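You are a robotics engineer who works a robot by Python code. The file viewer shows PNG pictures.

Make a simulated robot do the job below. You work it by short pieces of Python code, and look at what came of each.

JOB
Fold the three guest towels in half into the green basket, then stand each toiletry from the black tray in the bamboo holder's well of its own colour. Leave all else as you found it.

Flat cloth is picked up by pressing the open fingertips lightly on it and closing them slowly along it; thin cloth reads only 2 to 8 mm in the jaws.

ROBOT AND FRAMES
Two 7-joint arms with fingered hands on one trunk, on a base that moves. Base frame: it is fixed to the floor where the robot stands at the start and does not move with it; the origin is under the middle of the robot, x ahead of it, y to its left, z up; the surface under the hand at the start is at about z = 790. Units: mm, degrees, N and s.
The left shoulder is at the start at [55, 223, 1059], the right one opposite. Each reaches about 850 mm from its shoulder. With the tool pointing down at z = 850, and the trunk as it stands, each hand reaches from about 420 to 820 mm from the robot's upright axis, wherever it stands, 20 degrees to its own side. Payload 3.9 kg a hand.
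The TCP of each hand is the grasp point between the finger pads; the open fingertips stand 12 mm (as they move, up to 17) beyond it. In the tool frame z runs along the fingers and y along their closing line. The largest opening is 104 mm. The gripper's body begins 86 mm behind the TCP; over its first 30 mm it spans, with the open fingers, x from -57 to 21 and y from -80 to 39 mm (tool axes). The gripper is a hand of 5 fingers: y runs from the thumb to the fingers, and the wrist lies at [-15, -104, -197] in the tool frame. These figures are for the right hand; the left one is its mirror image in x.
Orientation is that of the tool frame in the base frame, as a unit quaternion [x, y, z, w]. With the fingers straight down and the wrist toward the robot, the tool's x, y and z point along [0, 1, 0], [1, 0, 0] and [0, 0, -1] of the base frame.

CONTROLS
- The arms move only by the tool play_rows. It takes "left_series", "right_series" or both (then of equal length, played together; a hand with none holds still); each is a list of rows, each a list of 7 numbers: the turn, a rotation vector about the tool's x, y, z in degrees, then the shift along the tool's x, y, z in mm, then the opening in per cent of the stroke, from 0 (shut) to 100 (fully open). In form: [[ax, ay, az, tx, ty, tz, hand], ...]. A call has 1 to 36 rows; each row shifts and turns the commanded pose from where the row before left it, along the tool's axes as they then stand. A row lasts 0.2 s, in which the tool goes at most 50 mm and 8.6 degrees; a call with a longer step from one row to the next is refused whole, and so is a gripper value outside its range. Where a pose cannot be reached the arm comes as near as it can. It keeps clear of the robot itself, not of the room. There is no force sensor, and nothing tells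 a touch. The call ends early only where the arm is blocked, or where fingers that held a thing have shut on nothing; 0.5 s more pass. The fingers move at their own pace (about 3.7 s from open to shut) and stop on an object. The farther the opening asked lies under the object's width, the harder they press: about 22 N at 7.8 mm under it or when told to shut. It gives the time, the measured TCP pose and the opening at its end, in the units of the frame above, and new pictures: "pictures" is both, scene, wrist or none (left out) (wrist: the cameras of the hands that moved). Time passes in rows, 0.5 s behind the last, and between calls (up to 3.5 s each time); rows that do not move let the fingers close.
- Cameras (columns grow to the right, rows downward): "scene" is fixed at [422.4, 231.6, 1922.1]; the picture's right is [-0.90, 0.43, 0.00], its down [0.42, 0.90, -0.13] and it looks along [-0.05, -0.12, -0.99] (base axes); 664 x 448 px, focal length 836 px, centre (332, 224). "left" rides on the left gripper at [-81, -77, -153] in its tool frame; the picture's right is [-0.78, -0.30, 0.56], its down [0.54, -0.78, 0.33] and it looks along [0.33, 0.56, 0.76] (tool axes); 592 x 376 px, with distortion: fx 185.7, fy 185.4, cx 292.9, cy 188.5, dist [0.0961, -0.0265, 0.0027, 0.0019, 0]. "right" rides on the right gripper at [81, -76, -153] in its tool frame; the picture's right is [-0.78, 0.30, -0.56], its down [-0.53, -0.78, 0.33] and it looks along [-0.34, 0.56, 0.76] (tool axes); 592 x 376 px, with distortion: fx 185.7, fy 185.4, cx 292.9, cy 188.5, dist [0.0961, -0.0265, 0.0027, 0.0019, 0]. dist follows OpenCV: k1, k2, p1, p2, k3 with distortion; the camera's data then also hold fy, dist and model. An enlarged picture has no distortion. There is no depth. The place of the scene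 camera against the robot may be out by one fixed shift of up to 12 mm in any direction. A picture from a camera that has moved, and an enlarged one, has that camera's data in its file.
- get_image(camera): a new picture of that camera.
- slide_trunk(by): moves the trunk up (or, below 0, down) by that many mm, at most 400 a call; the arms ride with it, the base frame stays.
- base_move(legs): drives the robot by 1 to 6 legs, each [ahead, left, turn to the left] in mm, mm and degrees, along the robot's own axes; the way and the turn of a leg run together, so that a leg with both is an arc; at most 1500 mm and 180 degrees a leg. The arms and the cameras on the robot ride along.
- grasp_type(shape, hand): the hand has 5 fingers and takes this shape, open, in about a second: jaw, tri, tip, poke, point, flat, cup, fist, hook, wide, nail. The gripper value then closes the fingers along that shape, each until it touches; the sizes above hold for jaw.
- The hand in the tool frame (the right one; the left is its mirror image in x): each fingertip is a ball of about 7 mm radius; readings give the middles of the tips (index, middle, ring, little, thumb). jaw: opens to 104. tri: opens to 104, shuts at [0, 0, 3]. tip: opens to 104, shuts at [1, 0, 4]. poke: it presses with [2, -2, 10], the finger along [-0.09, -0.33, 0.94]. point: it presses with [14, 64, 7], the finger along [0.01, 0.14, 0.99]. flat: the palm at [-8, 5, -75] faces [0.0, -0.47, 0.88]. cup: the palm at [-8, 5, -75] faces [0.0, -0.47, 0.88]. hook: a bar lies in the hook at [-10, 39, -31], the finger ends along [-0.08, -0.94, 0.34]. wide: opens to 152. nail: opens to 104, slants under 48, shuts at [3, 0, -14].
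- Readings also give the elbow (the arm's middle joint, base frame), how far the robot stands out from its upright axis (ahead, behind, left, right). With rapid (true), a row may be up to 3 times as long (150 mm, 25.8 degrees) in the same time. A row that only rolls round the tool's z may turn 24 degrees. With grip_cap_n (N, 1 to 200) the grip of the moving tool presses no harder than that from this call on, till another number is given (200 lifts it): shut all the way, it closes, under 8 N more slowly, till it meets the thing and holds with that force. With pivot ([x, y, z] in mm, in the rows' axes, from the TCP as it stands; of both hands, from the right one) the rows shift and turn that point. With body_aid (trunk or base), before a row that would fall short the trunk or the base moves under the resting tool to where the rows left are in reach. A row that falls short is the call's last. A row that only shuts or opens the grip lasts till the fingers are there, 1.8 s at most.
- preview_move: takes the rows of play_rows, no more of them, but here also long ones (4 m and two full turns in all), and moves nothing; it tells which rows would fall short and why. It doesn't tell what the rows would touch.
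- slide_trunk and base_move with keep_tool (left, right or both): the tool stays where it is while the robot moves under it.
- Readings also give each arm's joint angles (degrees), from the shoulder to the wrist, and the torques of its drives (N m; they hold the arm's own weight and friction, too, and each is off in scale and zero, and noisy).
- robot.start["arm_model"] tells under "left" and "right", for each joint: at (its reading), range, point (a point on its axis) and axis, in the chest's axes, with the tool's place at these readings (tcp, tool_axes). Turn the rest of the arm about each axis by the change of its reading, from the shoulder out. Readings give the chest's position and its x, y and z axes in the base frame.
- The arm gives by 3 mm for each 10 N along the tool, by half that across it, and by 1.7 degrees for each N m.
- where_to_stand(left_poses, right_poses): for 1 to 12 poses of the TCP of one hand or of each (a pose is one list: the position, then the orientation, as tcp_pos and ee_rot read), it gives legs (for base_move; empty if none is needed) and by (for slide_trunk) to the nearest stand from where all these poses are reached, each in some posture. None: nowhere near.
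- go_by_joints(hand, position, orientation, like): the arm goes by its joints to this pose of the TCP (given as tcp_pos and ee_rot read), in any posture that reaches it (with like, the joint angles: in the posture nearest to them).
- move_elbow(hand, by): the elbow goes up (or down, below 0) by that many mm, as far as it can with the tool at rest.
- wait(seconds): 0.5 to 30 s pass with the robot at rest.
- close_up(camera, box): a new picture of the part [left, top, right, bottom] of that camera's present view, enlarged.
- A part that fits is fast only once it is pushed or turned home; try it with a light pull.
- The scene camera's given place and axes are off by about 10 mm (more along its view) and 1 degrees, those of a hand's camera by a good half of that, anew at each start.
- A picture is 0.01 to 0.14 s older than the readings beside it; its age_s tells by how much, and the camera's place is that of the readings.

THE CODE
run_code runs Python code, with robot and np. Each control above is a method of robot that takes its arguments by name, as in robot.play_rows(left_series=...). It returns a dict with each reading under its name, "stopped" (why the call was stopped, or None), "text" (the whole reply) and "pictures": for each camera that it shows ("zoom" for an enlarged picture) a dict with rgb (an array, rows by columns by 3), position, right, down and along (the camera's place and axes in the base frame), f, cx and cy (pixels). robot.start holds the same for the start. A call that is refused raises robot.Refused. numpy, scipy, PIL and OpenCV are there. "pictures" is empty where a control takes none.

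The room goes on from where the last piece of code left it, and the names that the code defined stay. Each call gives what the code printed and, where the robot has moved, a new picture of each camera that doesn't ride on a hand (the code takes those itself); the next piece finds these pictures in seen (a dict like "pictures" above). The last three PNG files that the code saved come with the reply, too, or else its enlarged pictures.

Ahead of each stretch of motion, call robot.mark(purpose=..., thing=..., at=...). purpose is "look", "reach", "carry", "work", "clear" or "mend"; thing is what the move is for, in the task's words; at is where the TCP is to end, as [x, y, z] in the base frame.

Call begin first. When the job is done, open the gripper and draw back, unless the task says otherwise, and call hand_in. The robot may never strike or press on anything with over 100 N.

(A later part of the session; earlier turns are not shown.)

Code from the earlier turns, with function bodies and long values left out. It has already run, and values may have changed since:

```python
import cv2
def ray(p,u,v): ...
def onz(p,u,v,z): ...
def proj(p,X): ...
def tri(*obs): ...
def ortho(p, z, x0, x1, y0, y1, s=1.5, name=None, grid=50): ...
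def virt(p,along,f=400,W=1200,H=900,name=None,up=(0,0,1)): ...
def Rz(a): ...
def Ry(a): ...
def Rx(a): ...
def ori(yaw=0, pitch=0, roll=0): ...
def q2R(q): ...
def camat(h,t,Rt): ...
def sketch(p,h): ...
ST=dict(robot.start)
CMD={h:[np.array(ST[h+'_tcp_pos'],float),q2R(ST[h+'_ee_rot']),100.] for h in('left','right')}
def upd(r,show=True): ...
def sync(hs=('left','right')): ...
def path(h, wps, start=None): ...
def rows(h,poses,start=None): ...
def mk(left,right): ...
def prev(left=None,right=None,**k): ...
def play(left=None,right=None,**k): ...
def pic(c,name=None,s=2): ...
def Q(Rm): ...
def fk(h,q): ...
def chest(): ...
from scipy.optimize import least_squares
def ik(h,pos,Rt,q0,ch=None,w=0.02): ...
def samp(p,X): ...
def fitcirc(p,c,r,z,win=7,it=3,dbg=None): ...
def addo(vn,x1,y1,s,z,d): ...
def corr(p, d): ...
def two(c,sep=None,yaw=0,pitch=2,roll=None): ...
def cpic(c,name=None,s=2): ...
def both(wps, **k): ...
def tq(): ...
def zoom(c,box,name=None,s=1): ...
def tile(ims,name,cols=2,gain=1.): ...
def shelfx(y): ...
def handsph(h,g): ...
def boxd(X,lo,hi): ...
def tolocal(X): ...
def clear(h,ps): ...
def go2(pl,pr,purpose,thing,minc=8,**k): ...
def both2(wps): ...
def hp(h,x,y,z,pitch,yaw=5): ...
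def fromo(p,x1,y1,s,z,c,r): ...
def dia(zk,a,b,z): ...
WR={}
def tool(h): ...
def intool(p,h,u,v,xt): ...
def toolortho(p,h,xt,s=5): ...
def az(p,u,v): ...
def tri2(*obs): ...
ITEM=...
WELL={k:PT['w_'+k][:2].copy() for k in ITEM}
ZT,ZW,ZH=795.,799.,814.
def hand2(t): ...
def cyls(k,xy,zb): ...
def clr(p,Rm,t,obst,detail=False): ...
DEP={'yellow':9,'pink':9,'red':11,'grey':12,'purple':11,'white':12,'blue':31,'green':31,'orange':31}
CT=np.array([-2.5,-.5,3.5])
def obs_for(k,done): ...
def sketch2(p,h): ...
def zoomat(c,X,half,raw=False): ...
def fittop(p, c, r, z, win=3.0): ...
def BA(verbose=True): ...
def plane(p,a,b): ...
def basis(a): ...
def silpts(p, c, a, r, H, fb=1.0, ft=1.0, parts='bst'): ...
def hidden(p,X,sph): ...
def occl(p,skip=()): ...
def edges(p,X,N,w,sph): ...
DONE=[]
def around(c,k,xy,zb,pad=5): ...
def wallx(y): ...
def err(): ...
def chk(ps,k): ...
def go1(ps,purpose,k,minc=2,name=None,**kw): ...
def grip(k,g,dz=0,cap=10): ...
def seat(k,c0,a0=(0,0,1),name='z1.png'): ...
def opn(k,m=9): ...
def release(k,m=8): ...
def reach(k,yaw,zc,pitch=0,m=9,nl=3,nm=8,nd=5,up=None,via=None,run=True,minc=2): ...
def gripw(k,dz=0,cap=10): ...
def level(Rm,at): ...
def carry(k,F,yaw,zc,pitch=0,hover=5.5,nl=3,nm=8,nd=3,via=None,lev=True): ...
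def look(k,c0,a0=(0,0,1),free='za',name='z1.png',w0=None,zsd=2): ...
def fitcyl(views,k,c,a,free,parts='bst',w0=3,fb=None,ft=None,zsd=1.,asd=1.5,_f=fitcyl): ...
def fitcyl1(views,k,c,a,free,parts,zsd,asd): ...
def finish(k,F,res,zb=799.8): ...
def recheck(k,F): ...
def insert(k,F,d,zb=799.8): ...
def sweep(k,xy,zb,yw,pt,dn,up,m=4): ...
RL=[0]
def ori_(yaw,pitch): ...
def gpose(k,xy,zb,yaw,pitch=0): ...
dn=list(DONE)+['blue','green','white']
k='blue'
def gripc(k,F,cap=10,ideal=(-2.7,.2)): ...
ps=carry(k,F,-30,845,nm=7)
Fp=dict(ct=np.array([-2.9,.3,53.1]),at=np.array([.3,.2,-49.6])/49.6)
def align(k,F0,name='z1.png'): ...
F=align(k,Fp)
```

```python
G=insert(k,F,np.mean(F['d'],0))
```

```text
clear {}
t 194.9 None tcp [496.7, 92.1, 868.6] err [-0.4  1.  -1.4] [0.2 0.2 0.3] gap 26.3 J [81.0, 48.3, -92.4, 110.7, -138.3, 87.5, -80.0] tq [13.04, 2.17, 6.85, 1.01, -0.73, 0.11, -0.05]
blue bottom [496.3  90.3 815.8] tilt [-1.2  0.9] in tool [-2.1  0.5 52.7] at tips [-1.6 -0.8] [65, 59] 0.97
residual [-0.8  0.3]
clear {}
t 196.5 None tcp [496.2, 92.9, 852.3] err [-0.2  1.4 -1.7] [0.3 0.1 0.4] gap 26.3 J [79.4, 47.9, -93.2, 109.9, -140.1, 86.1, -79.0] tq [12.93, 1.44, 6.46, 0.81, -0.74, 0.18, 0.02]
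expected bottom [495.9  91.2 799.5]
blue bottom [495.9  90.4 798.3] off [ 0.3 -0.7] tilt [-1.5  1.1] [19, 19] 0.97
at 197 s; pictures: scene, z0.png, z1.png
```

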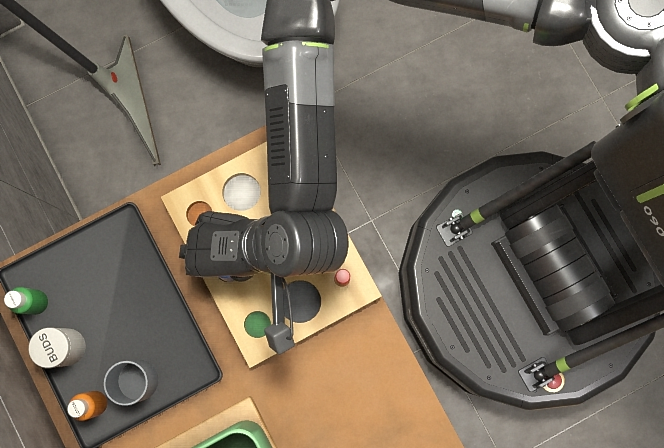

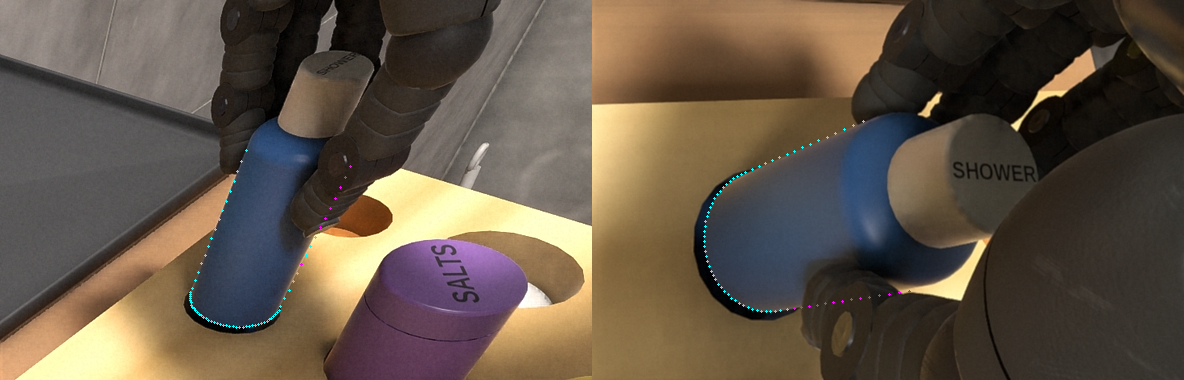

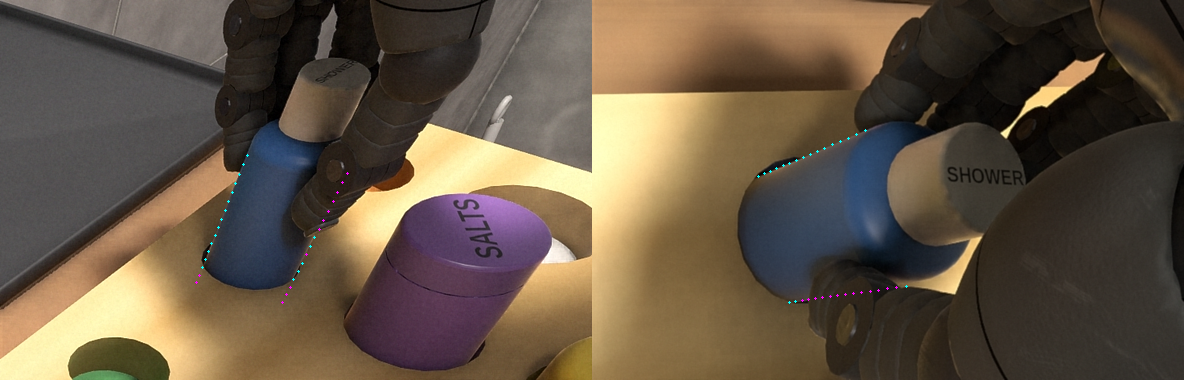

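```python
release('blue');k='green';RL[0]=18
print('place',' | '.join(f"{yw}:"+sweep(k,WELL[k],ZW,yw,0,DONE,47) for yw in range(-50,21,5)))
def reach(k,yaw,zc,pitch=0,m=9,nl=3,nm=8,nd=5,up=None,via=None,run=True,minc=2,bias=(-.3,1.7,-1.9)):
    p0,R0_,g0=CMD['right'];p,Rm=gpose(k,ITEM[k][:2],ZT,yaw,pitch);p=p-bias;g=opn(k,m)
    W=[(np.r_[p0[:2],up or zc-8],R0_,g0,nl)]+(via or [])+[(np.r_[p[:2],zc],Rm,g,nm),(p,Rm,g,nd)]
    ps=path('right',W);ob={k:cyls(k,ITEM[k][:2],ZT)}
    own=min(clr(q+bias,Rr,7+52*gg/100,ob,True)[k] for q,Rr,gg in ps);print('own',round(own,1))
    if own<1.5 or not run: print(chk(ps,k));return None
    if go1(ps,'reach',k,minc=minc): return look(k,[*ITEM[k][:2],ZT],free='z',zsd=.5)
F=reach(k,-50,902,nl=4,nm=10,nd=6,up=903,m=9)
```

```text
clear {'purple': (13.6, 0)}
t 197.8 None tcp [496.0, 92.8, 852.4] err [-0.4  1.3 -1.6] [0.2 0.2 0.4] gap 39.8 J [79.4, 47.9, -93.2, 109.9, -140.1, 86.2, -79.0] tq [12.85, 2.3, 6.73, 1.45, -0.72, 0.24, -0.08]
place -50:blu3 | -45:blu4 | -40:blu2 | -35:blu-1 | -30:blu-2 | -25:blu-2 | -20:blu1 | -15:blu6 | -10:blu10 | -5: | 0: | 5: | 10: | 15: | 20:
own 3.6
clear {'blue': (4.2, 0)}
t 202.4 None tcp [747.5, 21.8, 850.9] err [-0.2  2.3 -2.3] [0.2 0.2 0.3] gap 41.8 J [79.4, 21.9, -83.2, 33.4, -131.2, 53.2, -95.7] tq [19.26, 2.06, 3.31, 0.92, -0.52, -0.36, 0.04]
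green bottom [745.9  21.3 795.8] tilt [0. 0.] in tool [-18.5  -0.4  51.9] at tips [-2.7 -0.6] [54, 30] 0.98
at 202 s; pictures: scene, z1.png
```

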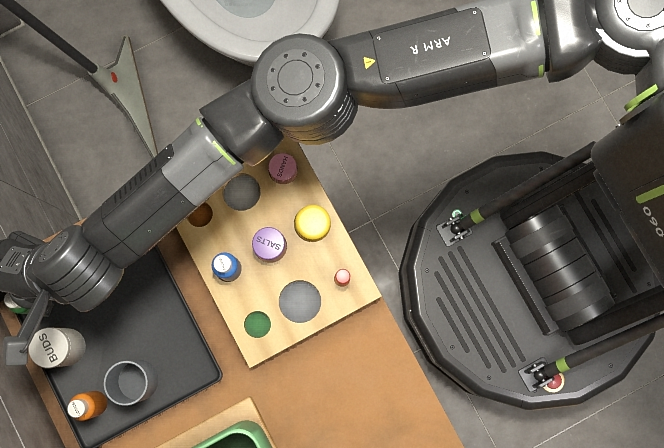

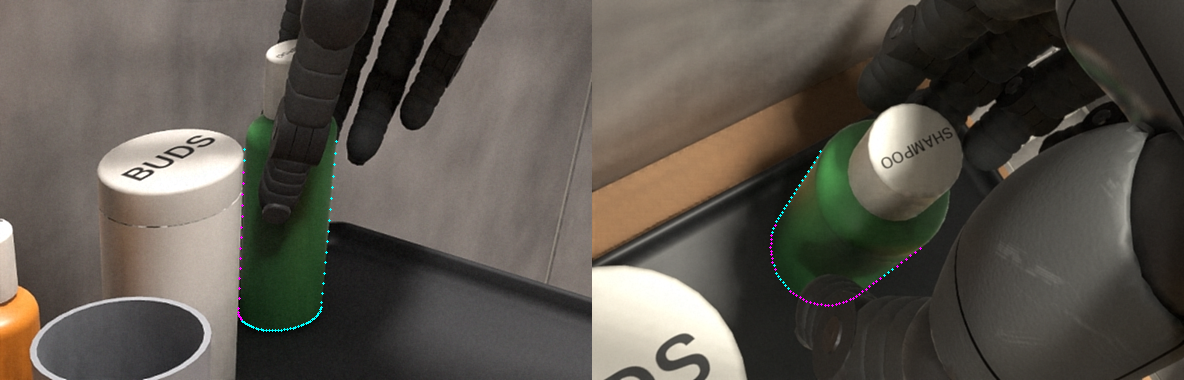

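```python
Fp=gripc(k,F)
p0,R0_,g=CMD['right']
ps=carry(k,Fp,0,852,nl=3,nm=7,nd=4,via=[(np.array([640,50,p0[2]+56]),ori(-28,0,18),g,5)])
if ps and go1(ps,'carry',k): F=align(k,Fp)
```

```text
clear {}
t 203.9 None tcp [747.8, 22.2, 850.5] err [ 0.1  2.7 -2.7] [0.2 0.2 0.3] gap 26.2 J [79.4, 21.7, -83.2, 33.1, -131.1, 53.1, -95.7] tq [19.44, 1.98, 2.86, 0.96, -0.5, -0.41, -0.02]
[[6.2, 20.0, 3.8], [-10.6, 19.5, 3.7], [-27.8, 15.4, 1.3], [-43.3, 16.4, -10.9], [0.7, -21.3, 1.4]]
green bottom [745.9  22.7 795.7] tilt [ 0.9 -1.6] in tool [-18.   -1.4  51.7] at tips [-2.6 -0. ] [52, 32] 0.99
load clearance 23.1
clear {}
t 208.2 None tcp [490.3, 175.4, 874.3] err [-0.6  0.3 -1.9] [0.5 0.2 0.2] gap 26.4 J [74.6, 54.1, -87.2, 114.3, -138.1, 54.9, -97.4] tq [12.12, 2.27, 7.33, 2.09, -0.66, -0.42, 0.01]
green bottom [491.1 176.1 818.8] tilt [-1.3 -2.3] in tool [-16.7  -0.5  52.9] [64, 45] 0.98
  left well [ 0.7 -0.4] 59 item [ 0. -0.] move [ 0.7 -2.9]
  right well [ 0.4 -0.1] 11 item [-0. -0.] move [ 0.5 -2.6]
  global move [-0.  -2.5] height 4.8
at 208 s; pictures: scene, z0.png, z1.png
```

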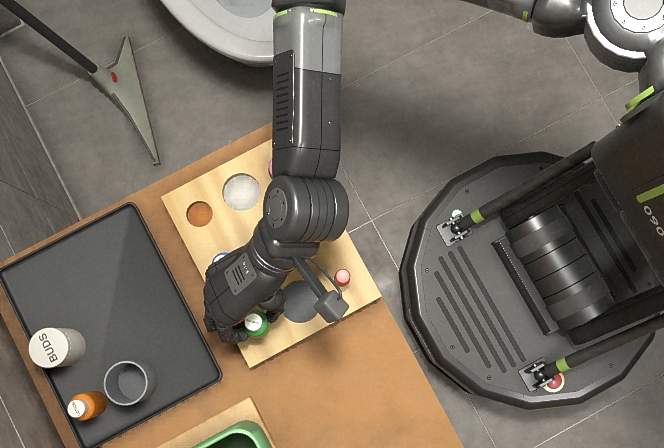

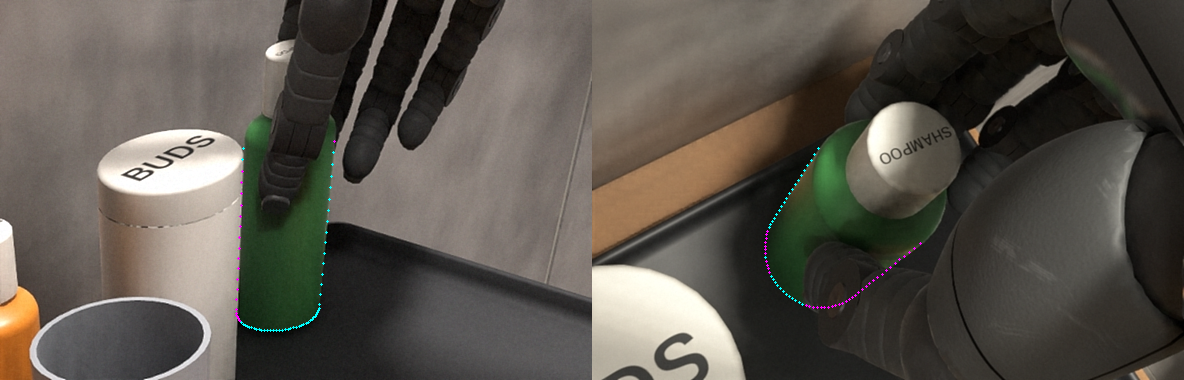

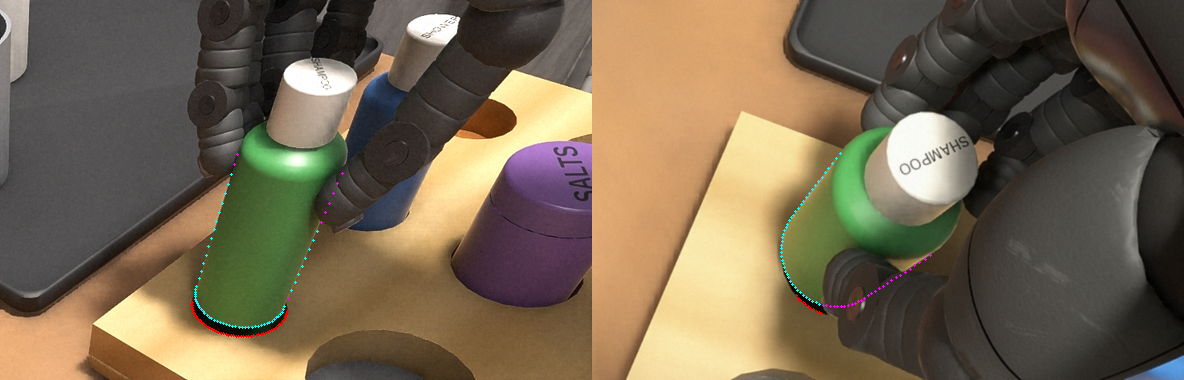

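```python
G=insert(k,F,np.mean(F['d'],0))
```

```text
clear {}
t 209.2 None tcp [491.1, 173.1, 871.9] err [-0.4  0.8 -1.4] [0.4 0.2 0.2] gap 25.3 J [74.3, 54.3, -87.2, 114.0, -138.2, 54.4, -97.7] tq [12.89, 2.15, 7.61, 1.31, -0.48, -0.48, 0.0]
green bottom [492.7 174.2 816.4] tilt [-2.1 -2.5] in tool [-16.2   0.3  53.1] at tips [-2.4 -0.4] [64, 47] 0.96
residual [-1.  -0.8]
clear {}
t 210.8 None tcp [489.8, 172.6, 855.4] err [-0.7  1.1 -1.3] [0.4 0.2 0.2] gap 24.2 J [72.3, 54.0, -87.7, 113.1, -140.7, 53.0, -96.7] tq [12.43, 2.11, 7.23, 1.91, -0.56, -0.47, 0.02]
expected bottom [491.4 173.7 799.9]
green bottom [490.9 173.2 801.8] off [-0.1 -0.4] tilt [-2.7 -2. ] [19, 16] 0.89
at 211 s; pictures: scene, z0.png, z1.png
```

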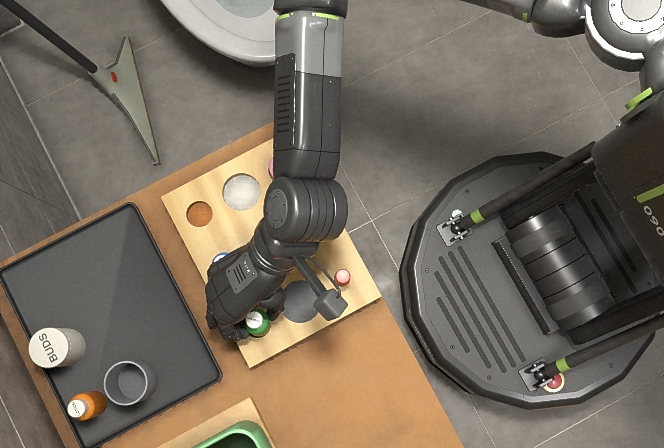

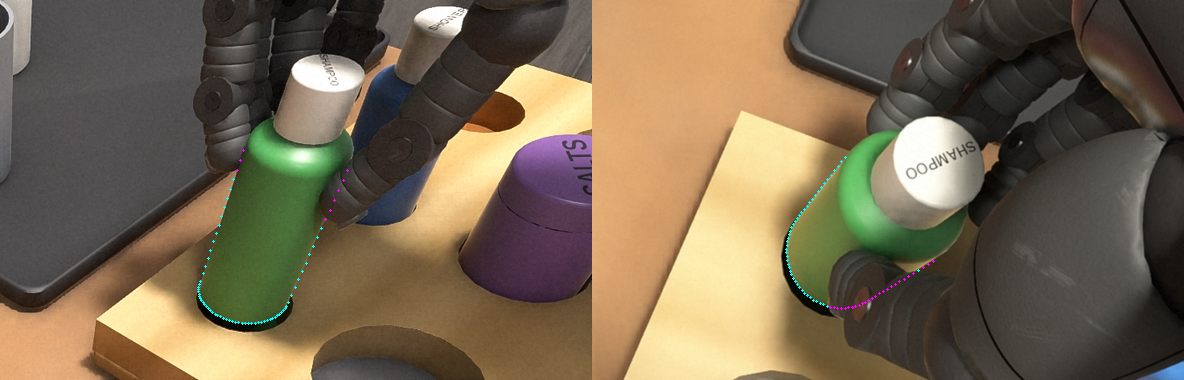

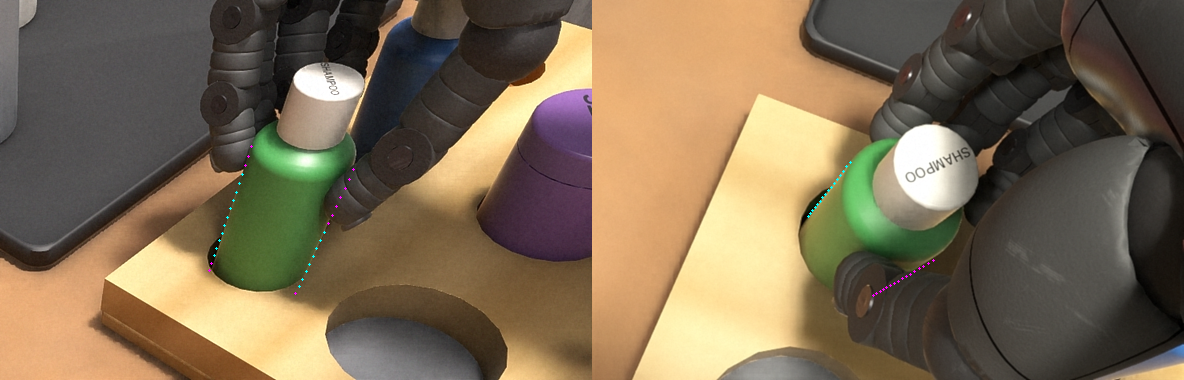

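```python
release('green');k='white';RL[0]=10
print('place',' | '.join(f"{yw}:"+sweep(k,WELL[k],ZW,yw,0,DONE,28) for yw in range(-50,21,5)))
F=reach(k,-42,900,nl=4,nm=10,nd=4,up=905,m=9)
```

```text
clear {}
t 212.2 None tcp [489.6, 172.2, 855.0] err [-0.9  0.7 -1.7] [0.4 0.2 0.2] gap 39.4 J [72.2, 54.1, -87.7, 113.1, -140.7, 52.9, -96.7] tq [12.18, 3.06, 7.13, 2.07, -0.56, -0.43, -0.03]
place -50: | -45: | -40: | -35: | -30: | -25: | -20: | -15: | -10: | -5: | 0: | 5: | 10: | 15: | 20:
own 3.6
clear {'green': (8.7, 0)}
t 216.9 None tcp [732.5, 93.8, 862.3] err [-0.7  1.7 -2.3] [-0.   0.2  0.4] gap 58.0 J [82.0, 16.6, -86.0, 36.6, -130.8, 61.2, -100.2] tq [19.64, 1.51, 3.61, 0.84, -0.63, -0.25, 0.0]
white bottom [731.4  93.3 796.2] tilt [-0. -0.] in tool [-12.4  -0.4  64.9] at tips [-1.8 -0.5] [56, 73] 0.99
at 217 s; pictures: scene, z1.png
```

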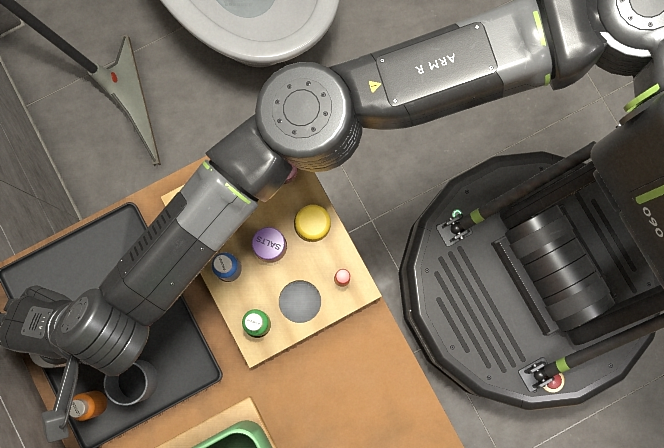

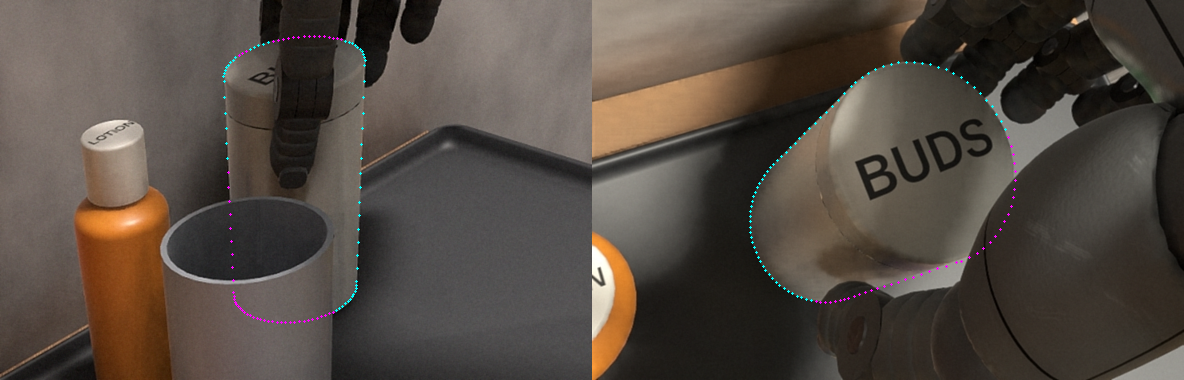

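```python
Fp=gripc(k,F)
ps=carry(k,Fp,-20,840,nl=3,nm=11,nd=3)
if ps and go1(ps,'carry',k): F=align(k,Fp)
```

```text
clear {}
t 218.6 None tcp [733.2, 95.2, 862.4] err [-0.1  1.9 -2.2] [-0.   0.2  0.4] gap 41.8 J [82.1, 16.2, -86.0, 36.0, -130.8, 61.1, -100.4] tq [19.87, 1.34, 3.9, 1.19, -0.62, -0.32, 0.0]
[[6.2, 28.6, 3.6], [-11.8, 28.3, 3.9], [-27.8, 22.5, 1.0], [-41.6, 24.1, -11.7], [0.6, -28.8, 2.7]]
white bottom [730.8  94.1 796.3] tilt [ 0.3 -0.6] in tool [-13.7  -0.9  64.7] at tips [-3.3 -0.4] [58, 75] 0.98
load clearance 19.9
clear {}
t 223.3 None tcp [439.3, 8.5, 885.4] err [ 0.6  1.1 -1.8] [0.3 0.1 0.3] gap 41.6 J [76.2, 76.6, -88.3, 125.6, -138.4, 64.4, -92.0] tq [8.6, 3.32, 6.62, 0.96, -0.66, -0.15, 0.0]
white bottom [438.3   6.6 818.8] tilt [ 0.2 -0.3] in tool [-13.6  -0.6  65.2] [72, 74] 0.99
  left well [ 0.7 -0.5] 23 item [0.4 0. ] move [-0.6 -2. ]
  right well [ 0.4 -0.8] 22 item [-0.2 -0. ] move [-0.3 -2.3]
  global move [-0.9 -1.5] height 4.8
at 223 s; pictures: scene, z0.png, z1.png
```

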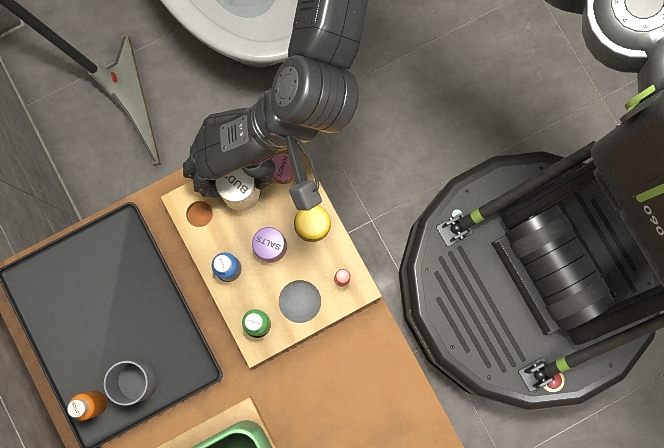

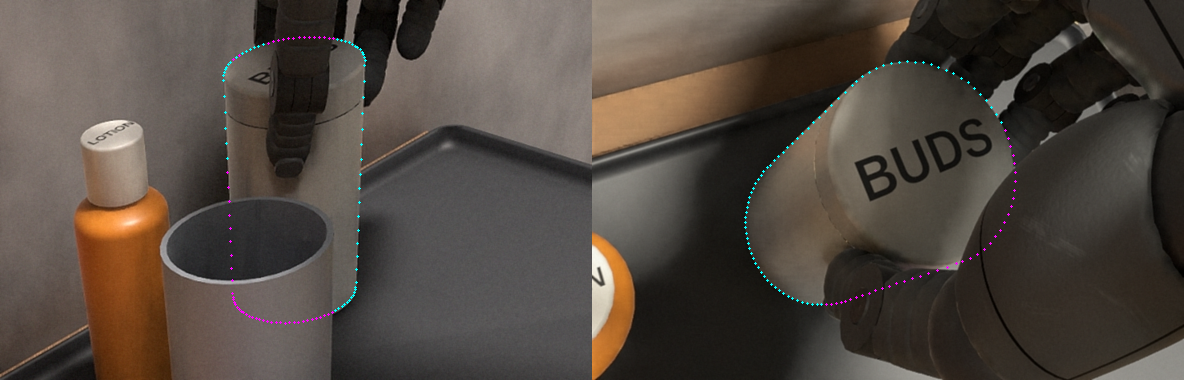

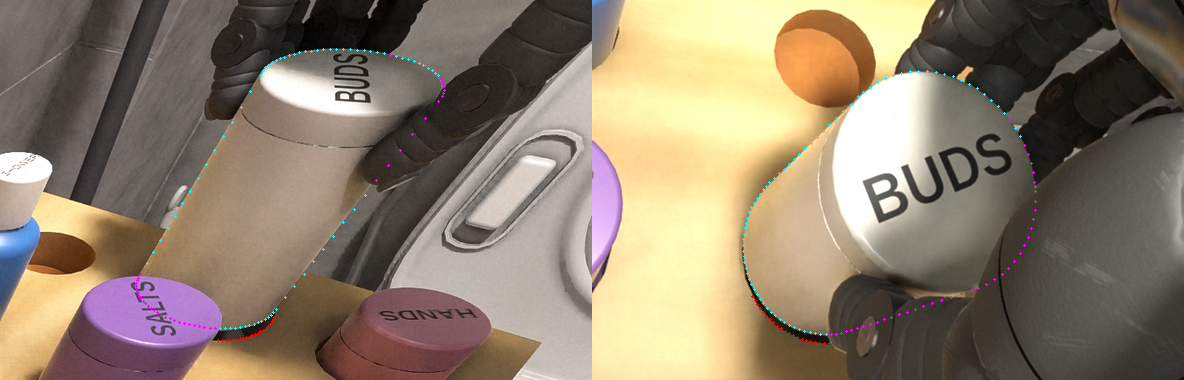

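```python
G=insert(k,F,np.mean(F['d'],0))
```

```text
clear {}
t 224.1 None tcp [438.0, 6.0, 882.7] err [-0.3  0.7 -1.6] [0.4 0.1 0.2] gap 41.5 J [75.8, 77.0, -88.5, 125.6, -138.9, 63.9, -92.0] tq [7.84, 3.99, 6.87, 0.93, -0.72, -0.29, -0.02]
white bottom [437.2   4.7 816.4] tilt [-0.3 -0.9] in tool [-12.9  -0.6  65.1] at tips [-3.1 -0.3] [72, 75] 0.97
residual [ 0.6 -0.3]
clear {}
t 225.7 None tcp [438.5, 5.9, 866.5] err [-0.3  0.9 -1.2] [0.4 0.1 0.2] gap 41.4 J [73.8, 76.3, -89.3, 124.5, -141.6, 62.2, -90.5] tq [7.8, 4.11, 6.31, 0.89, -0.54, -0.13, -0.02]
expected bottom [437.7   4.6 800.2]
white bottom [438.9   3.  799.8] off [ 1.5 -2.1] tilt [-1.2  0.5] [58, 37] 0.97
at 226 s; pictures: scene, z0.png, z1.png
```

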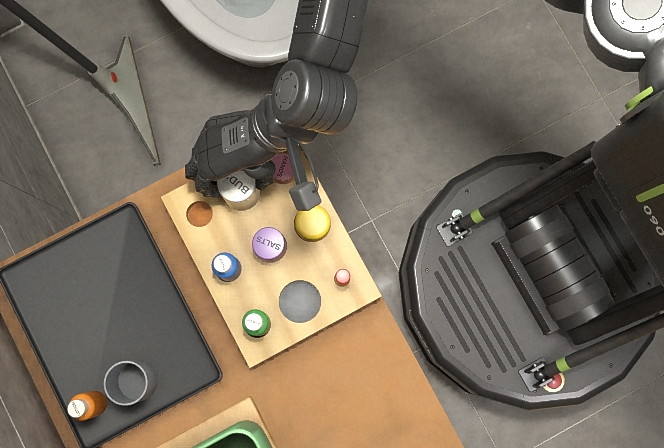

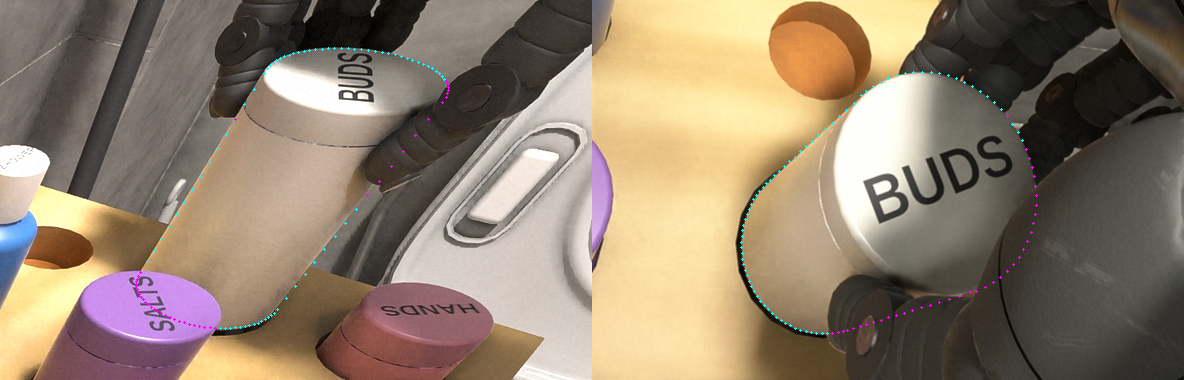

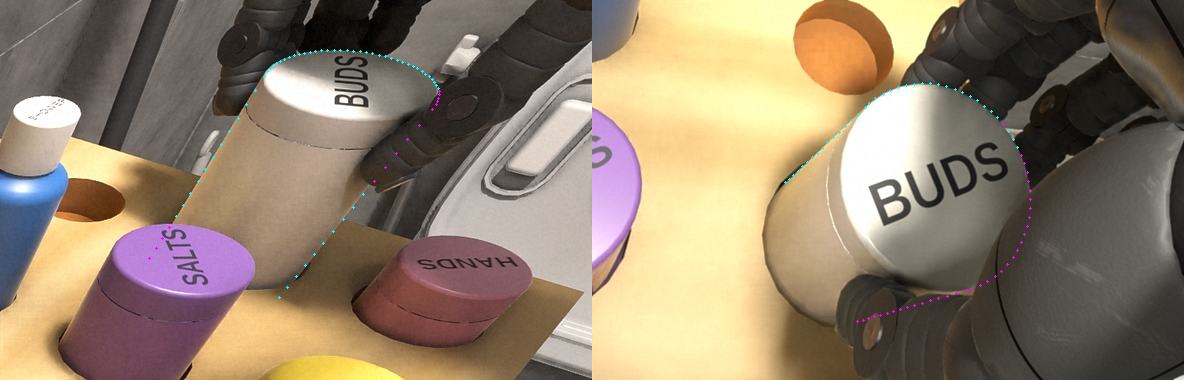

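```python
release('white');k='orange';RL[0]=20
print('place',' | '.join(f"{yw}:"+sweep(k,WELL[k],ZW,yw,0,DONE,47) for yw in range(-65,-34,5)))
F=reach(k,-46,894,nl=3,nm=12,nd=6,up=900,m=8,minc=3)
```

```text
clear {}
t 227.0 None tcp [438.4, 5.6, 866.4] err [-0.4  0.6 -1.3] [0.4 0.1 0.2] gap 56.8 J [73.8, 76.4, -89.3, 124.5, -141.6, 62.2, -90.5] tq [8.23, 3.89, 6.46, 1.54, -0.59, -0.15, 0.01]
place -65: | -60: | -55:whi12 | -50:whi9 | -45:whi6 | -40:whi3 | -35:whi0
own 3.1
clear {'shelf': (13.4, 14), 'grey': (6.9, 20), 'blue': (12.6, 7), 'white': (2.8, 0)}
TOO CLOSE
at 227 s; pictures: scene
```

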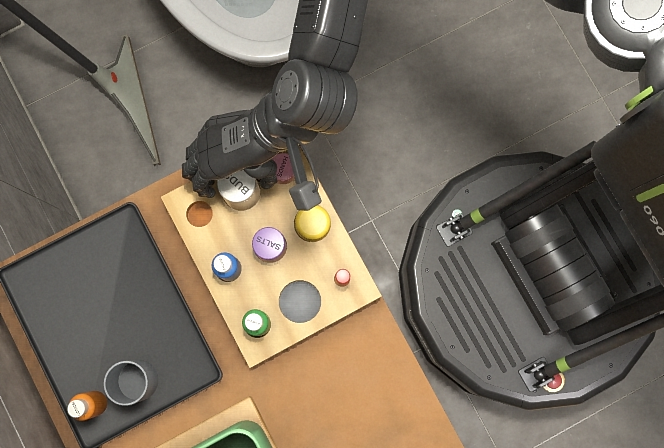

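```python
F=reach(k,-46,894,nl=3,nm=12,nd=6,up=900,m=8,minc=2)
```

```text
own 3.1
clear {'shelf': (13.4, 14), 'grey': (6.9, 20), 'blue': (12.6, 7), 'white': (2.8, 0)}
t 232.3 None tcp [728.1, 176.9, 851.4] err [-0.7  2.8 -1.8] [0.1 0.2 0.3] gap 41.8 J [78.7, 13.2, -84.5, 43.5, -139.3, 61.0, -80.6] tq [18.78, 0.98, 4.18, 1.37, -0.65, -0.32, -0.01]
orange bottom [726.9 176.2 795.8] tilt [ 0. -0.] in tool [-20.2  -0.1  51.8] at tips [-2.7 -0.3] [45, 37] 0.99
at 232 s; pictures: scene, z1.png
```

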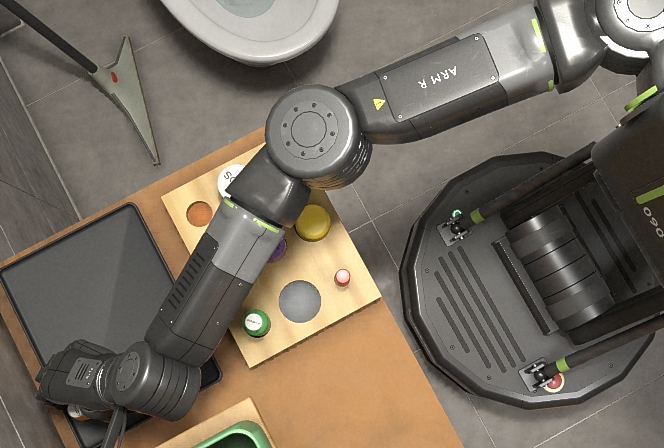

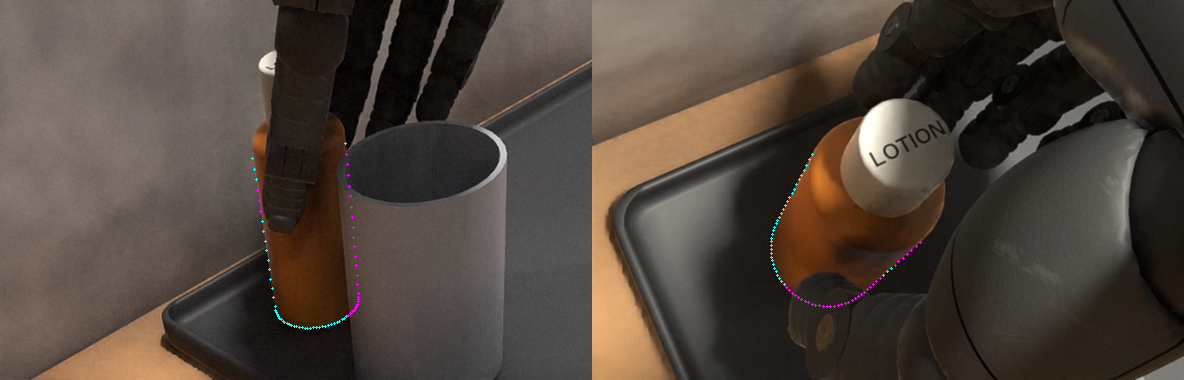

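```python
Fp=gripc(k,F)
p0,R0_,g=CMD['right']
ps=carry(k,Fp,-52,832,nl=3,nm=7,nd=3,via=[(np.array([706,85,p0[2]+36]),R0_,g,4)])
if ps and go1(ps,'carry',k): F=align(k,Fp)
```

```text
clear {'grey': (7.3, 1)}
t 233.7 None tcp [728.0, 177.0, 851.4] err [-0.8  2.9 -1.8] [0.1 0.2 0.3] gap 26.5 J [78.7, 13.2, -84.5, 43.5, -139.4, 61.0, -80.6] tq [19.37, 0.77, 4.0, 1.08, -0.63, -0.17, 0.0]
[[6.4, 19.9, 4.3], [-10.5, 19.9, 4.0], [-27.8, 15.2, 0.3], [-43.3, 17.8, -12.1], [-0.2, -21.3, 2.9]]
orange bottom [727.  177.2 796. ] tilt [ 0.9 -2.4] in tool [-19.5  -0.6  51.8] at tips [-2.9  1.3] [49, 41] 1.0
load clearance 18.5
clear {'grey': (14.3, 0)}
t 238.3 None tcp [500.8, 11.7, 874.9] err [-0.   1.1 -1.2] [0.3 0.4 0.4] gap 26.0 J [72.8, 62.6, -85.9, 116.2, -147.4, 82.1, -57.9] tq [11.5, 3.2, 7.2, 1.06, -0.84, 0.16, 0.02]
orange bottom [500.7  10.4 817.8] tilt [ 0.6 -2.3] in tool [-19.4  -0.7  53.7] [38, 41] 0.91
  left well [ 0.7 -0.3] 39 item [1.  0.5] move [-0.9 -2.7]
  right well [-0.6  0.2] 11 item [-0.2 -0. ] move [-1.  -1.6]
  global move [-0.6 -1.8] height 3.8
at 238 s; pictures: scene, z0.png, z1.png
```

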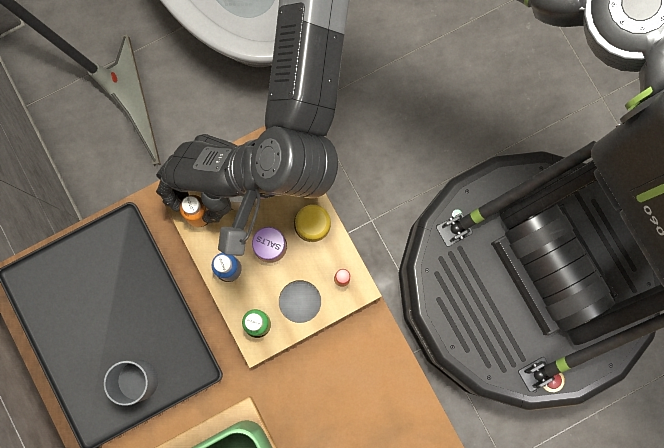

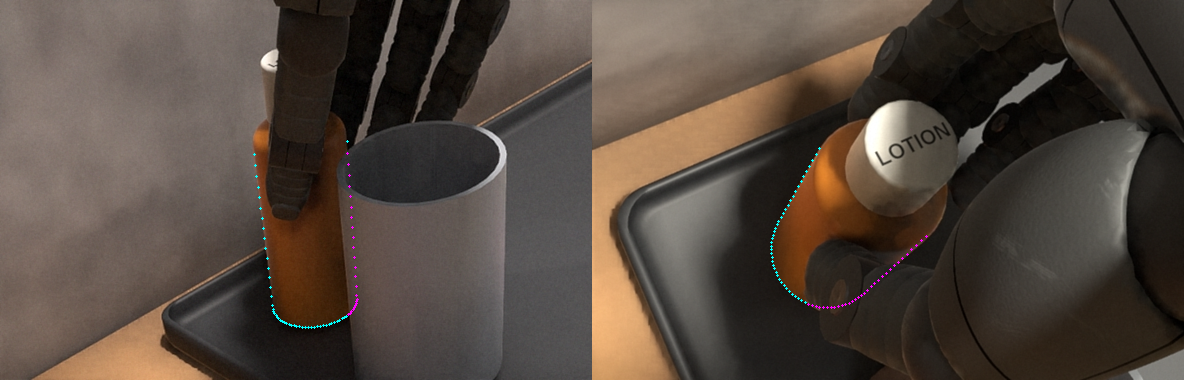

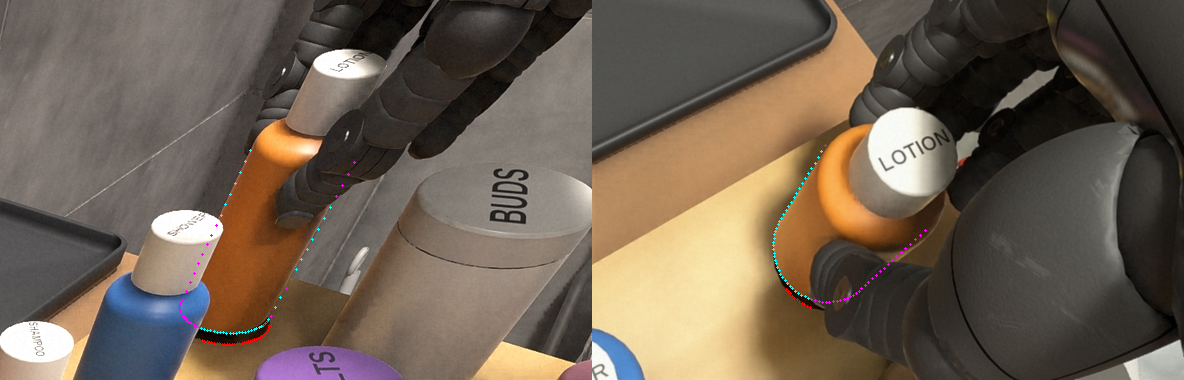

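```python
def fitbottle(k,F,views):
    H=83.2;c0=F['c'].copy();a0,e1,e2=basis(F['a']);x=np.zeros(5);sd=np.array([2,2,1.5,2,2.])
    mod=lambda x:(c0+x[:3],(lambda a:a/np.linalg.norm(a))(a0+np.radians(x[3])*e1+np.radians(x[4])*e2))
    def pts(p,x):
        c,a=mod(x);X1,N1,_=silpts(p,c,a,16.45,H-22,1.5,4,'bs');X2,N2,_=silpts(p,c+a*(H-17),a,10.45,17,.3,.4,'st');return np.vstack([X1,X2]),np.vstack([N1,N2])
    sp=[occl(p,(k,)) for p in views]
    for w in(2,1.3,.9,.7):
        E=[]
        for p,s in zip(views,sp):
            X,N=pts(p,x);e1_=edges(p,X[:73],N[:73],min(w,1.),s);e2_=edges(p,X[73:],N[73:],w,None)
            E.append((np.vstack([e1_[0],e2_[0]]),np.vstack([e1_[1],e2_[1]]),np.r_[e1_[2],e2_[2]],e1_[3]))
        f=lambda x:np.concatenate([(((proj(p,pts(p,x)[0])-e[0])*e[1]).sum(1)/e[3]/.3)[e[2]] for p,e in zip(views,E)]+[x/sd])
        s=least_squares(f,x,loss='cauchy',x_scale=sd);x=s.x
    c,a=mod(x);ims=[]
    for p,e in zip(views,E):
        im=p['rgb'].copy()
        for u,ok in zip(proj(p,pts(p,x)[0]),e[2]): cv2.circle(im,(int(round(u[0])),int(round(u[1]))),1,(0,255,255) if ok else (255,0,255),-1)
        ims.append(im)
    tile(ims,'z1.png');t,Rm=tool('right');print('bottom',c.round(1),'tilt',np.degrees(a[:2]).round(1),'inl',(np.abs(s.fun[:-5])<1.5).mean().round(2),'move',(WELL[k]+[.3,-.3]-c[:2]).round(1))
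    return dict(c=c,a=a,ct=Rm.T@(c-t),at=Rm.T@a)
Fb=fitbottle(k,F,F['V'])
```

```text
bottom [500.8  10.5 818.4] tilt [-0.1 -1.8] inl 0.77 move [-0.4 -2.3]
at 238 s; pictures: z1.png
```

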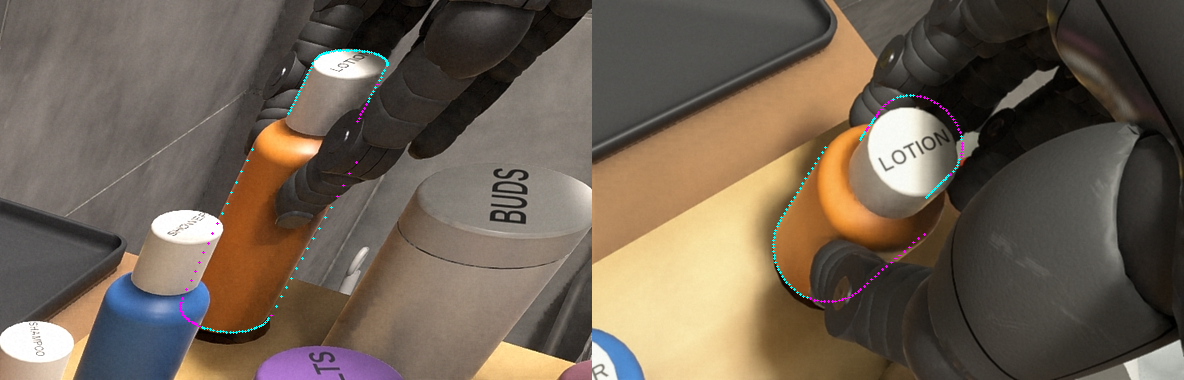

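```python
VL,VR=F['V'];top,e=tri((VL,350,64),(VR,321,152));print(top,e)
best=None
a=top-np.array([500.7,10.4,818]);a/=np.linalg.norm(a)
Fb=fitbottle(k,dict(c=top-a*83.2,a=a),F['V'])
```

```text
[498.5  11.9 902.3] [0.5, 0.5]
bottom [500.9  10.6 819.3] tilt [-1.8  0.7] inl 0.82 move [-0.4 -2.3]
at 238 s; pictures: z1.png
```

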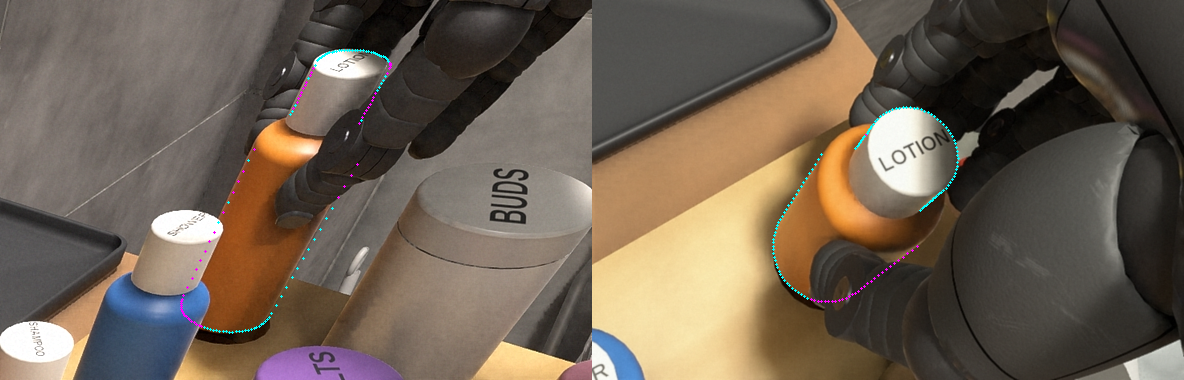

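```python
p,Rc_,g=CMD['right']
go1(path('right',[(p+[-.9,-1.9,-2],Rc_,g,2)]),'carry',k,minc=-2)
F2=align(k,dict(ct=F['ct'],at=Fb['at']),'z0.png')
c=F2['c'];tile([zoomat(cm,[[c[0]+i*22,c[1]+j*22,814] for i in(-1,1) for j in(-1,1)],1)['rgb'] for cm in('left','right')],'z1.png',gain=1.3)
```

```text
clear {}
t 239.0 None tcp [500.2, 9.9, 872.9] err [ 0.3  1.2 -1.2] [0.3 0.4 0.4] gap 26.0 J [72.6, 62.8, -86.0, 116.2, -147.6, 81.8, -57.8] tq [10.48, 4.06, 6.8, 1.76, -0.93, 0.01, -0.03]
orange bottom [499.7   8.8 813.2] tilt [  5.6 -11.8] in tool [-20.4  -1.2  56.1] [31, 40] 0.97
  left well [ 0.6 -0.4] 27 item [0.3 0.1] move [ 0.7 -0.7]
  right well [-1.1 -0.7] 18 item [-0.1  0. ] move [-0.6 -1. ]
  global move [ 0.4 -0.2] height -0.8
at 239 s; pictures: scene, z0.png, z1.png
```

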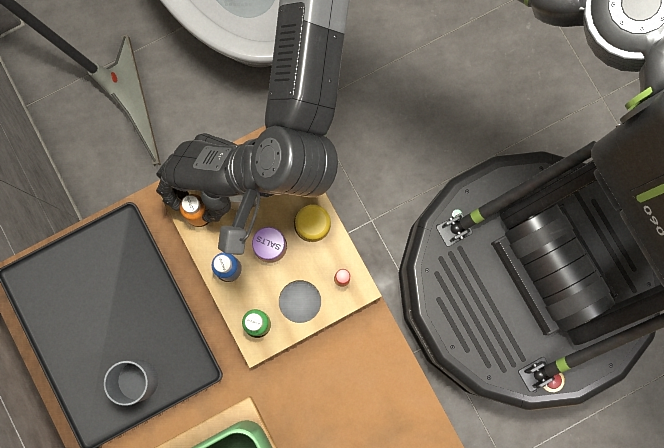

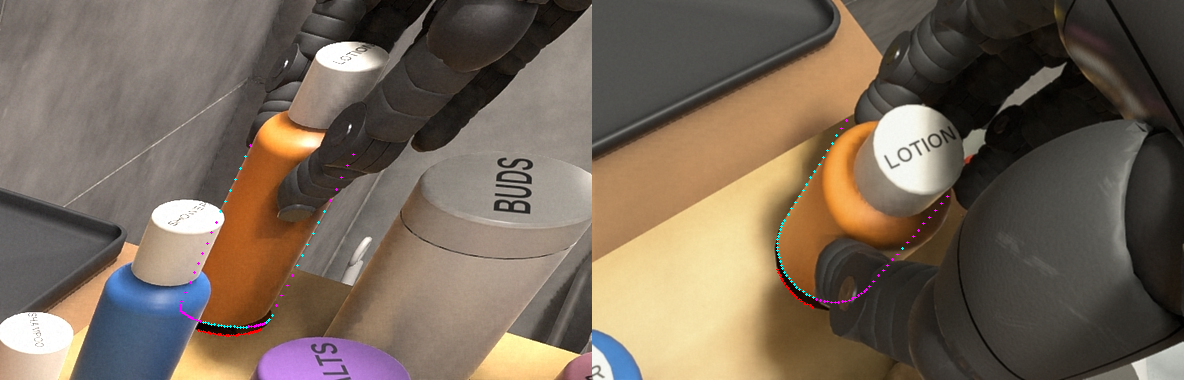

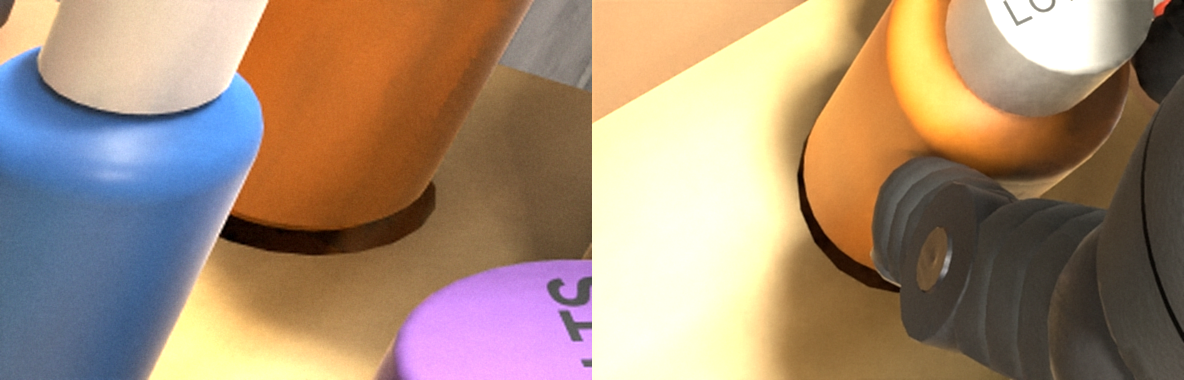

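```python
ims=[];ARC={}
for cm in('left','right'):
    pz=zoomat(cm,[[500+i*22,8.5+j*22,814] for i in(-1,1) for j in(-1,1)],1)
    im=np.clip(ortho(pz,814,475,525,-16.5,33.5,12,grid=0)*1.3,0,255).astype(np.uint8)
    th=np.radians(np.arange(0,360,7.5));rs=np.arange(10,22,.05)
    XY=WELL[k]+np.c_[np.cos(th),np.sin(th)][:,None]*rs[None,:,None];I=samp(pz,np.concatenate([XY,np.full((*XY.shape[:2],1),814.)],-1)).mean(2)
    out=[]
    for t_,row in zip(th,I):
        j=np.nanargmin(row)
        if row[j]<32 and 20<j<len(rs)-20:
            a=j;b=j
            while a>0 and row[a]<row[j]+.5*(row[max(0,j-50):j].max()-row[j]):a-=1
            while b<len(rs)-1 and row[b]<row[j]+.5*(row[j:j+60].max()-row[j]):b+=1
            out.append((round(np.degrees(t_)),round(float(rs[a]),1),round(float(rs[b]),1)))
    print(cm,pz['position'].round(0),out);ARC[cm]=out
    cv2.circle(im,(int((33.5-WELL[k][1])*12),int((525-WELL[k][0])*12)),int(17.6*12),(0,255,255),1);ims.append(im)
tile(ims,'z1.png')
```

```text
left [ 358.  423. 1046.] [(82, 11.8, 15.1), (90, 16.4, 17.4), (98, 15.9, 17.3), (105, 14.4, 17.2), (112, 11.0, 12.8), (120, 10.9, 12.8), (128, 11.0, 12.4), (135, 10.9, 14.7), (142, 11.0, 13.4), (150, 11.2, 13.2), (158, 11.4, 12.7), (165, 15.4, 17.2), (172, 15.4, 17.1), (180, 16.7, 17.3), (188, 12.9, 17.2), (195, 13.6, 17.2), (202, 14.3, 17.4), (210, 15.1, 17.3), (218, 16.0, 17.4)]
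right [ 472.   87. 1040.] [(45, 15.8, 16.5), (53, 15.6, 16.5), (60, 15.5, 16.7), (68, 15.3, 16.6), (75, 15.2, 16.8), (82, 15.2, 16.9), (90, 15.1, 16.9), (98, 15.1, 17.2), (105, 15.0, 17.2), (112, 15.0, 17.5), (120, 15.1, 17.6), (128, 15.0, 17.7), (135, 15.3, 18.0), (142, 16.5, 18.0), (218, 14.7, 16.6), (225, 15.7, 18.2)]
at 239 s; pictures: z1.png
```

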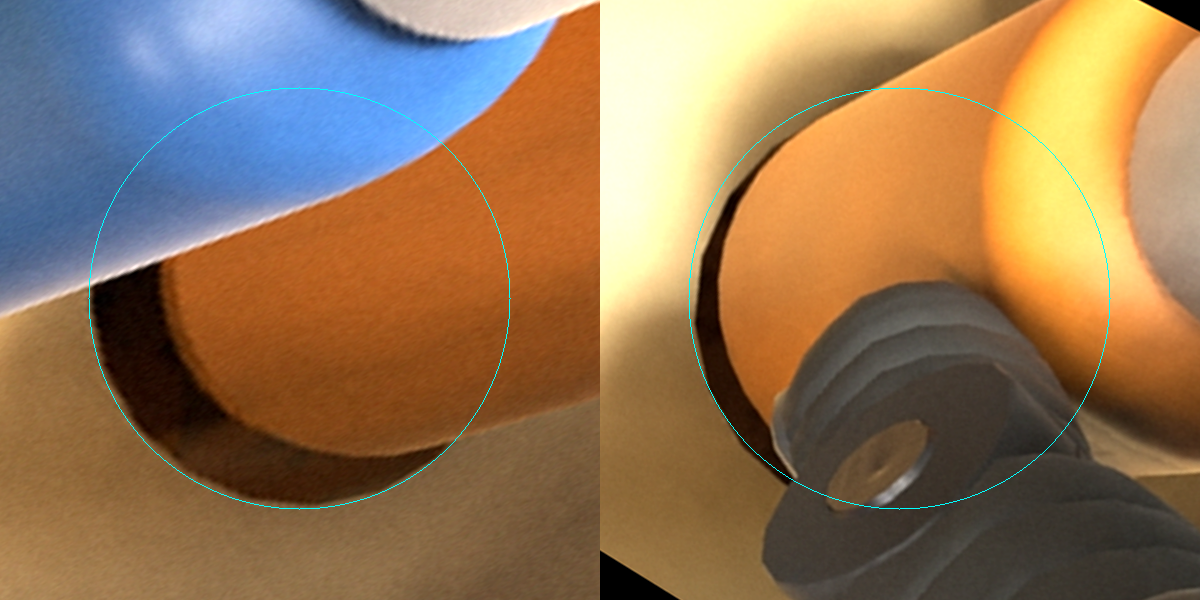

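```python
t,Rm=tool('right');c=np.array([501.1,8.6,816.2]);Fq=dict(c=c,ct=Rm.T@(c-t),at=Rm.T@np.array([-.01,-.01,1]))
G=finish(k,Fq,np.array([-1.1,-.3]))
```

```text
clear {'white': (9.1, 5)}
t 240.6 None tcp [499.1, 10.3, 856.4] err [ 0.3  1.9 -1.3] [0.3 0.4 0.4] gap 26.0 J [70.7, 62.3, -86.8, 115.3, -149.7, 80.4, -56.5] tq [10.54, 2.89, 6.35, 1.48, -0.89, 0.03, 0.03]
expected bottom [500.    9.  799.7]
orange bottom [502.6   2.5 796.4] off [ 2.4 -6. ] tilt [-0.9 -1.3] [13, 17] 0.87
at 241 s; pictures: scene, z1.png
```

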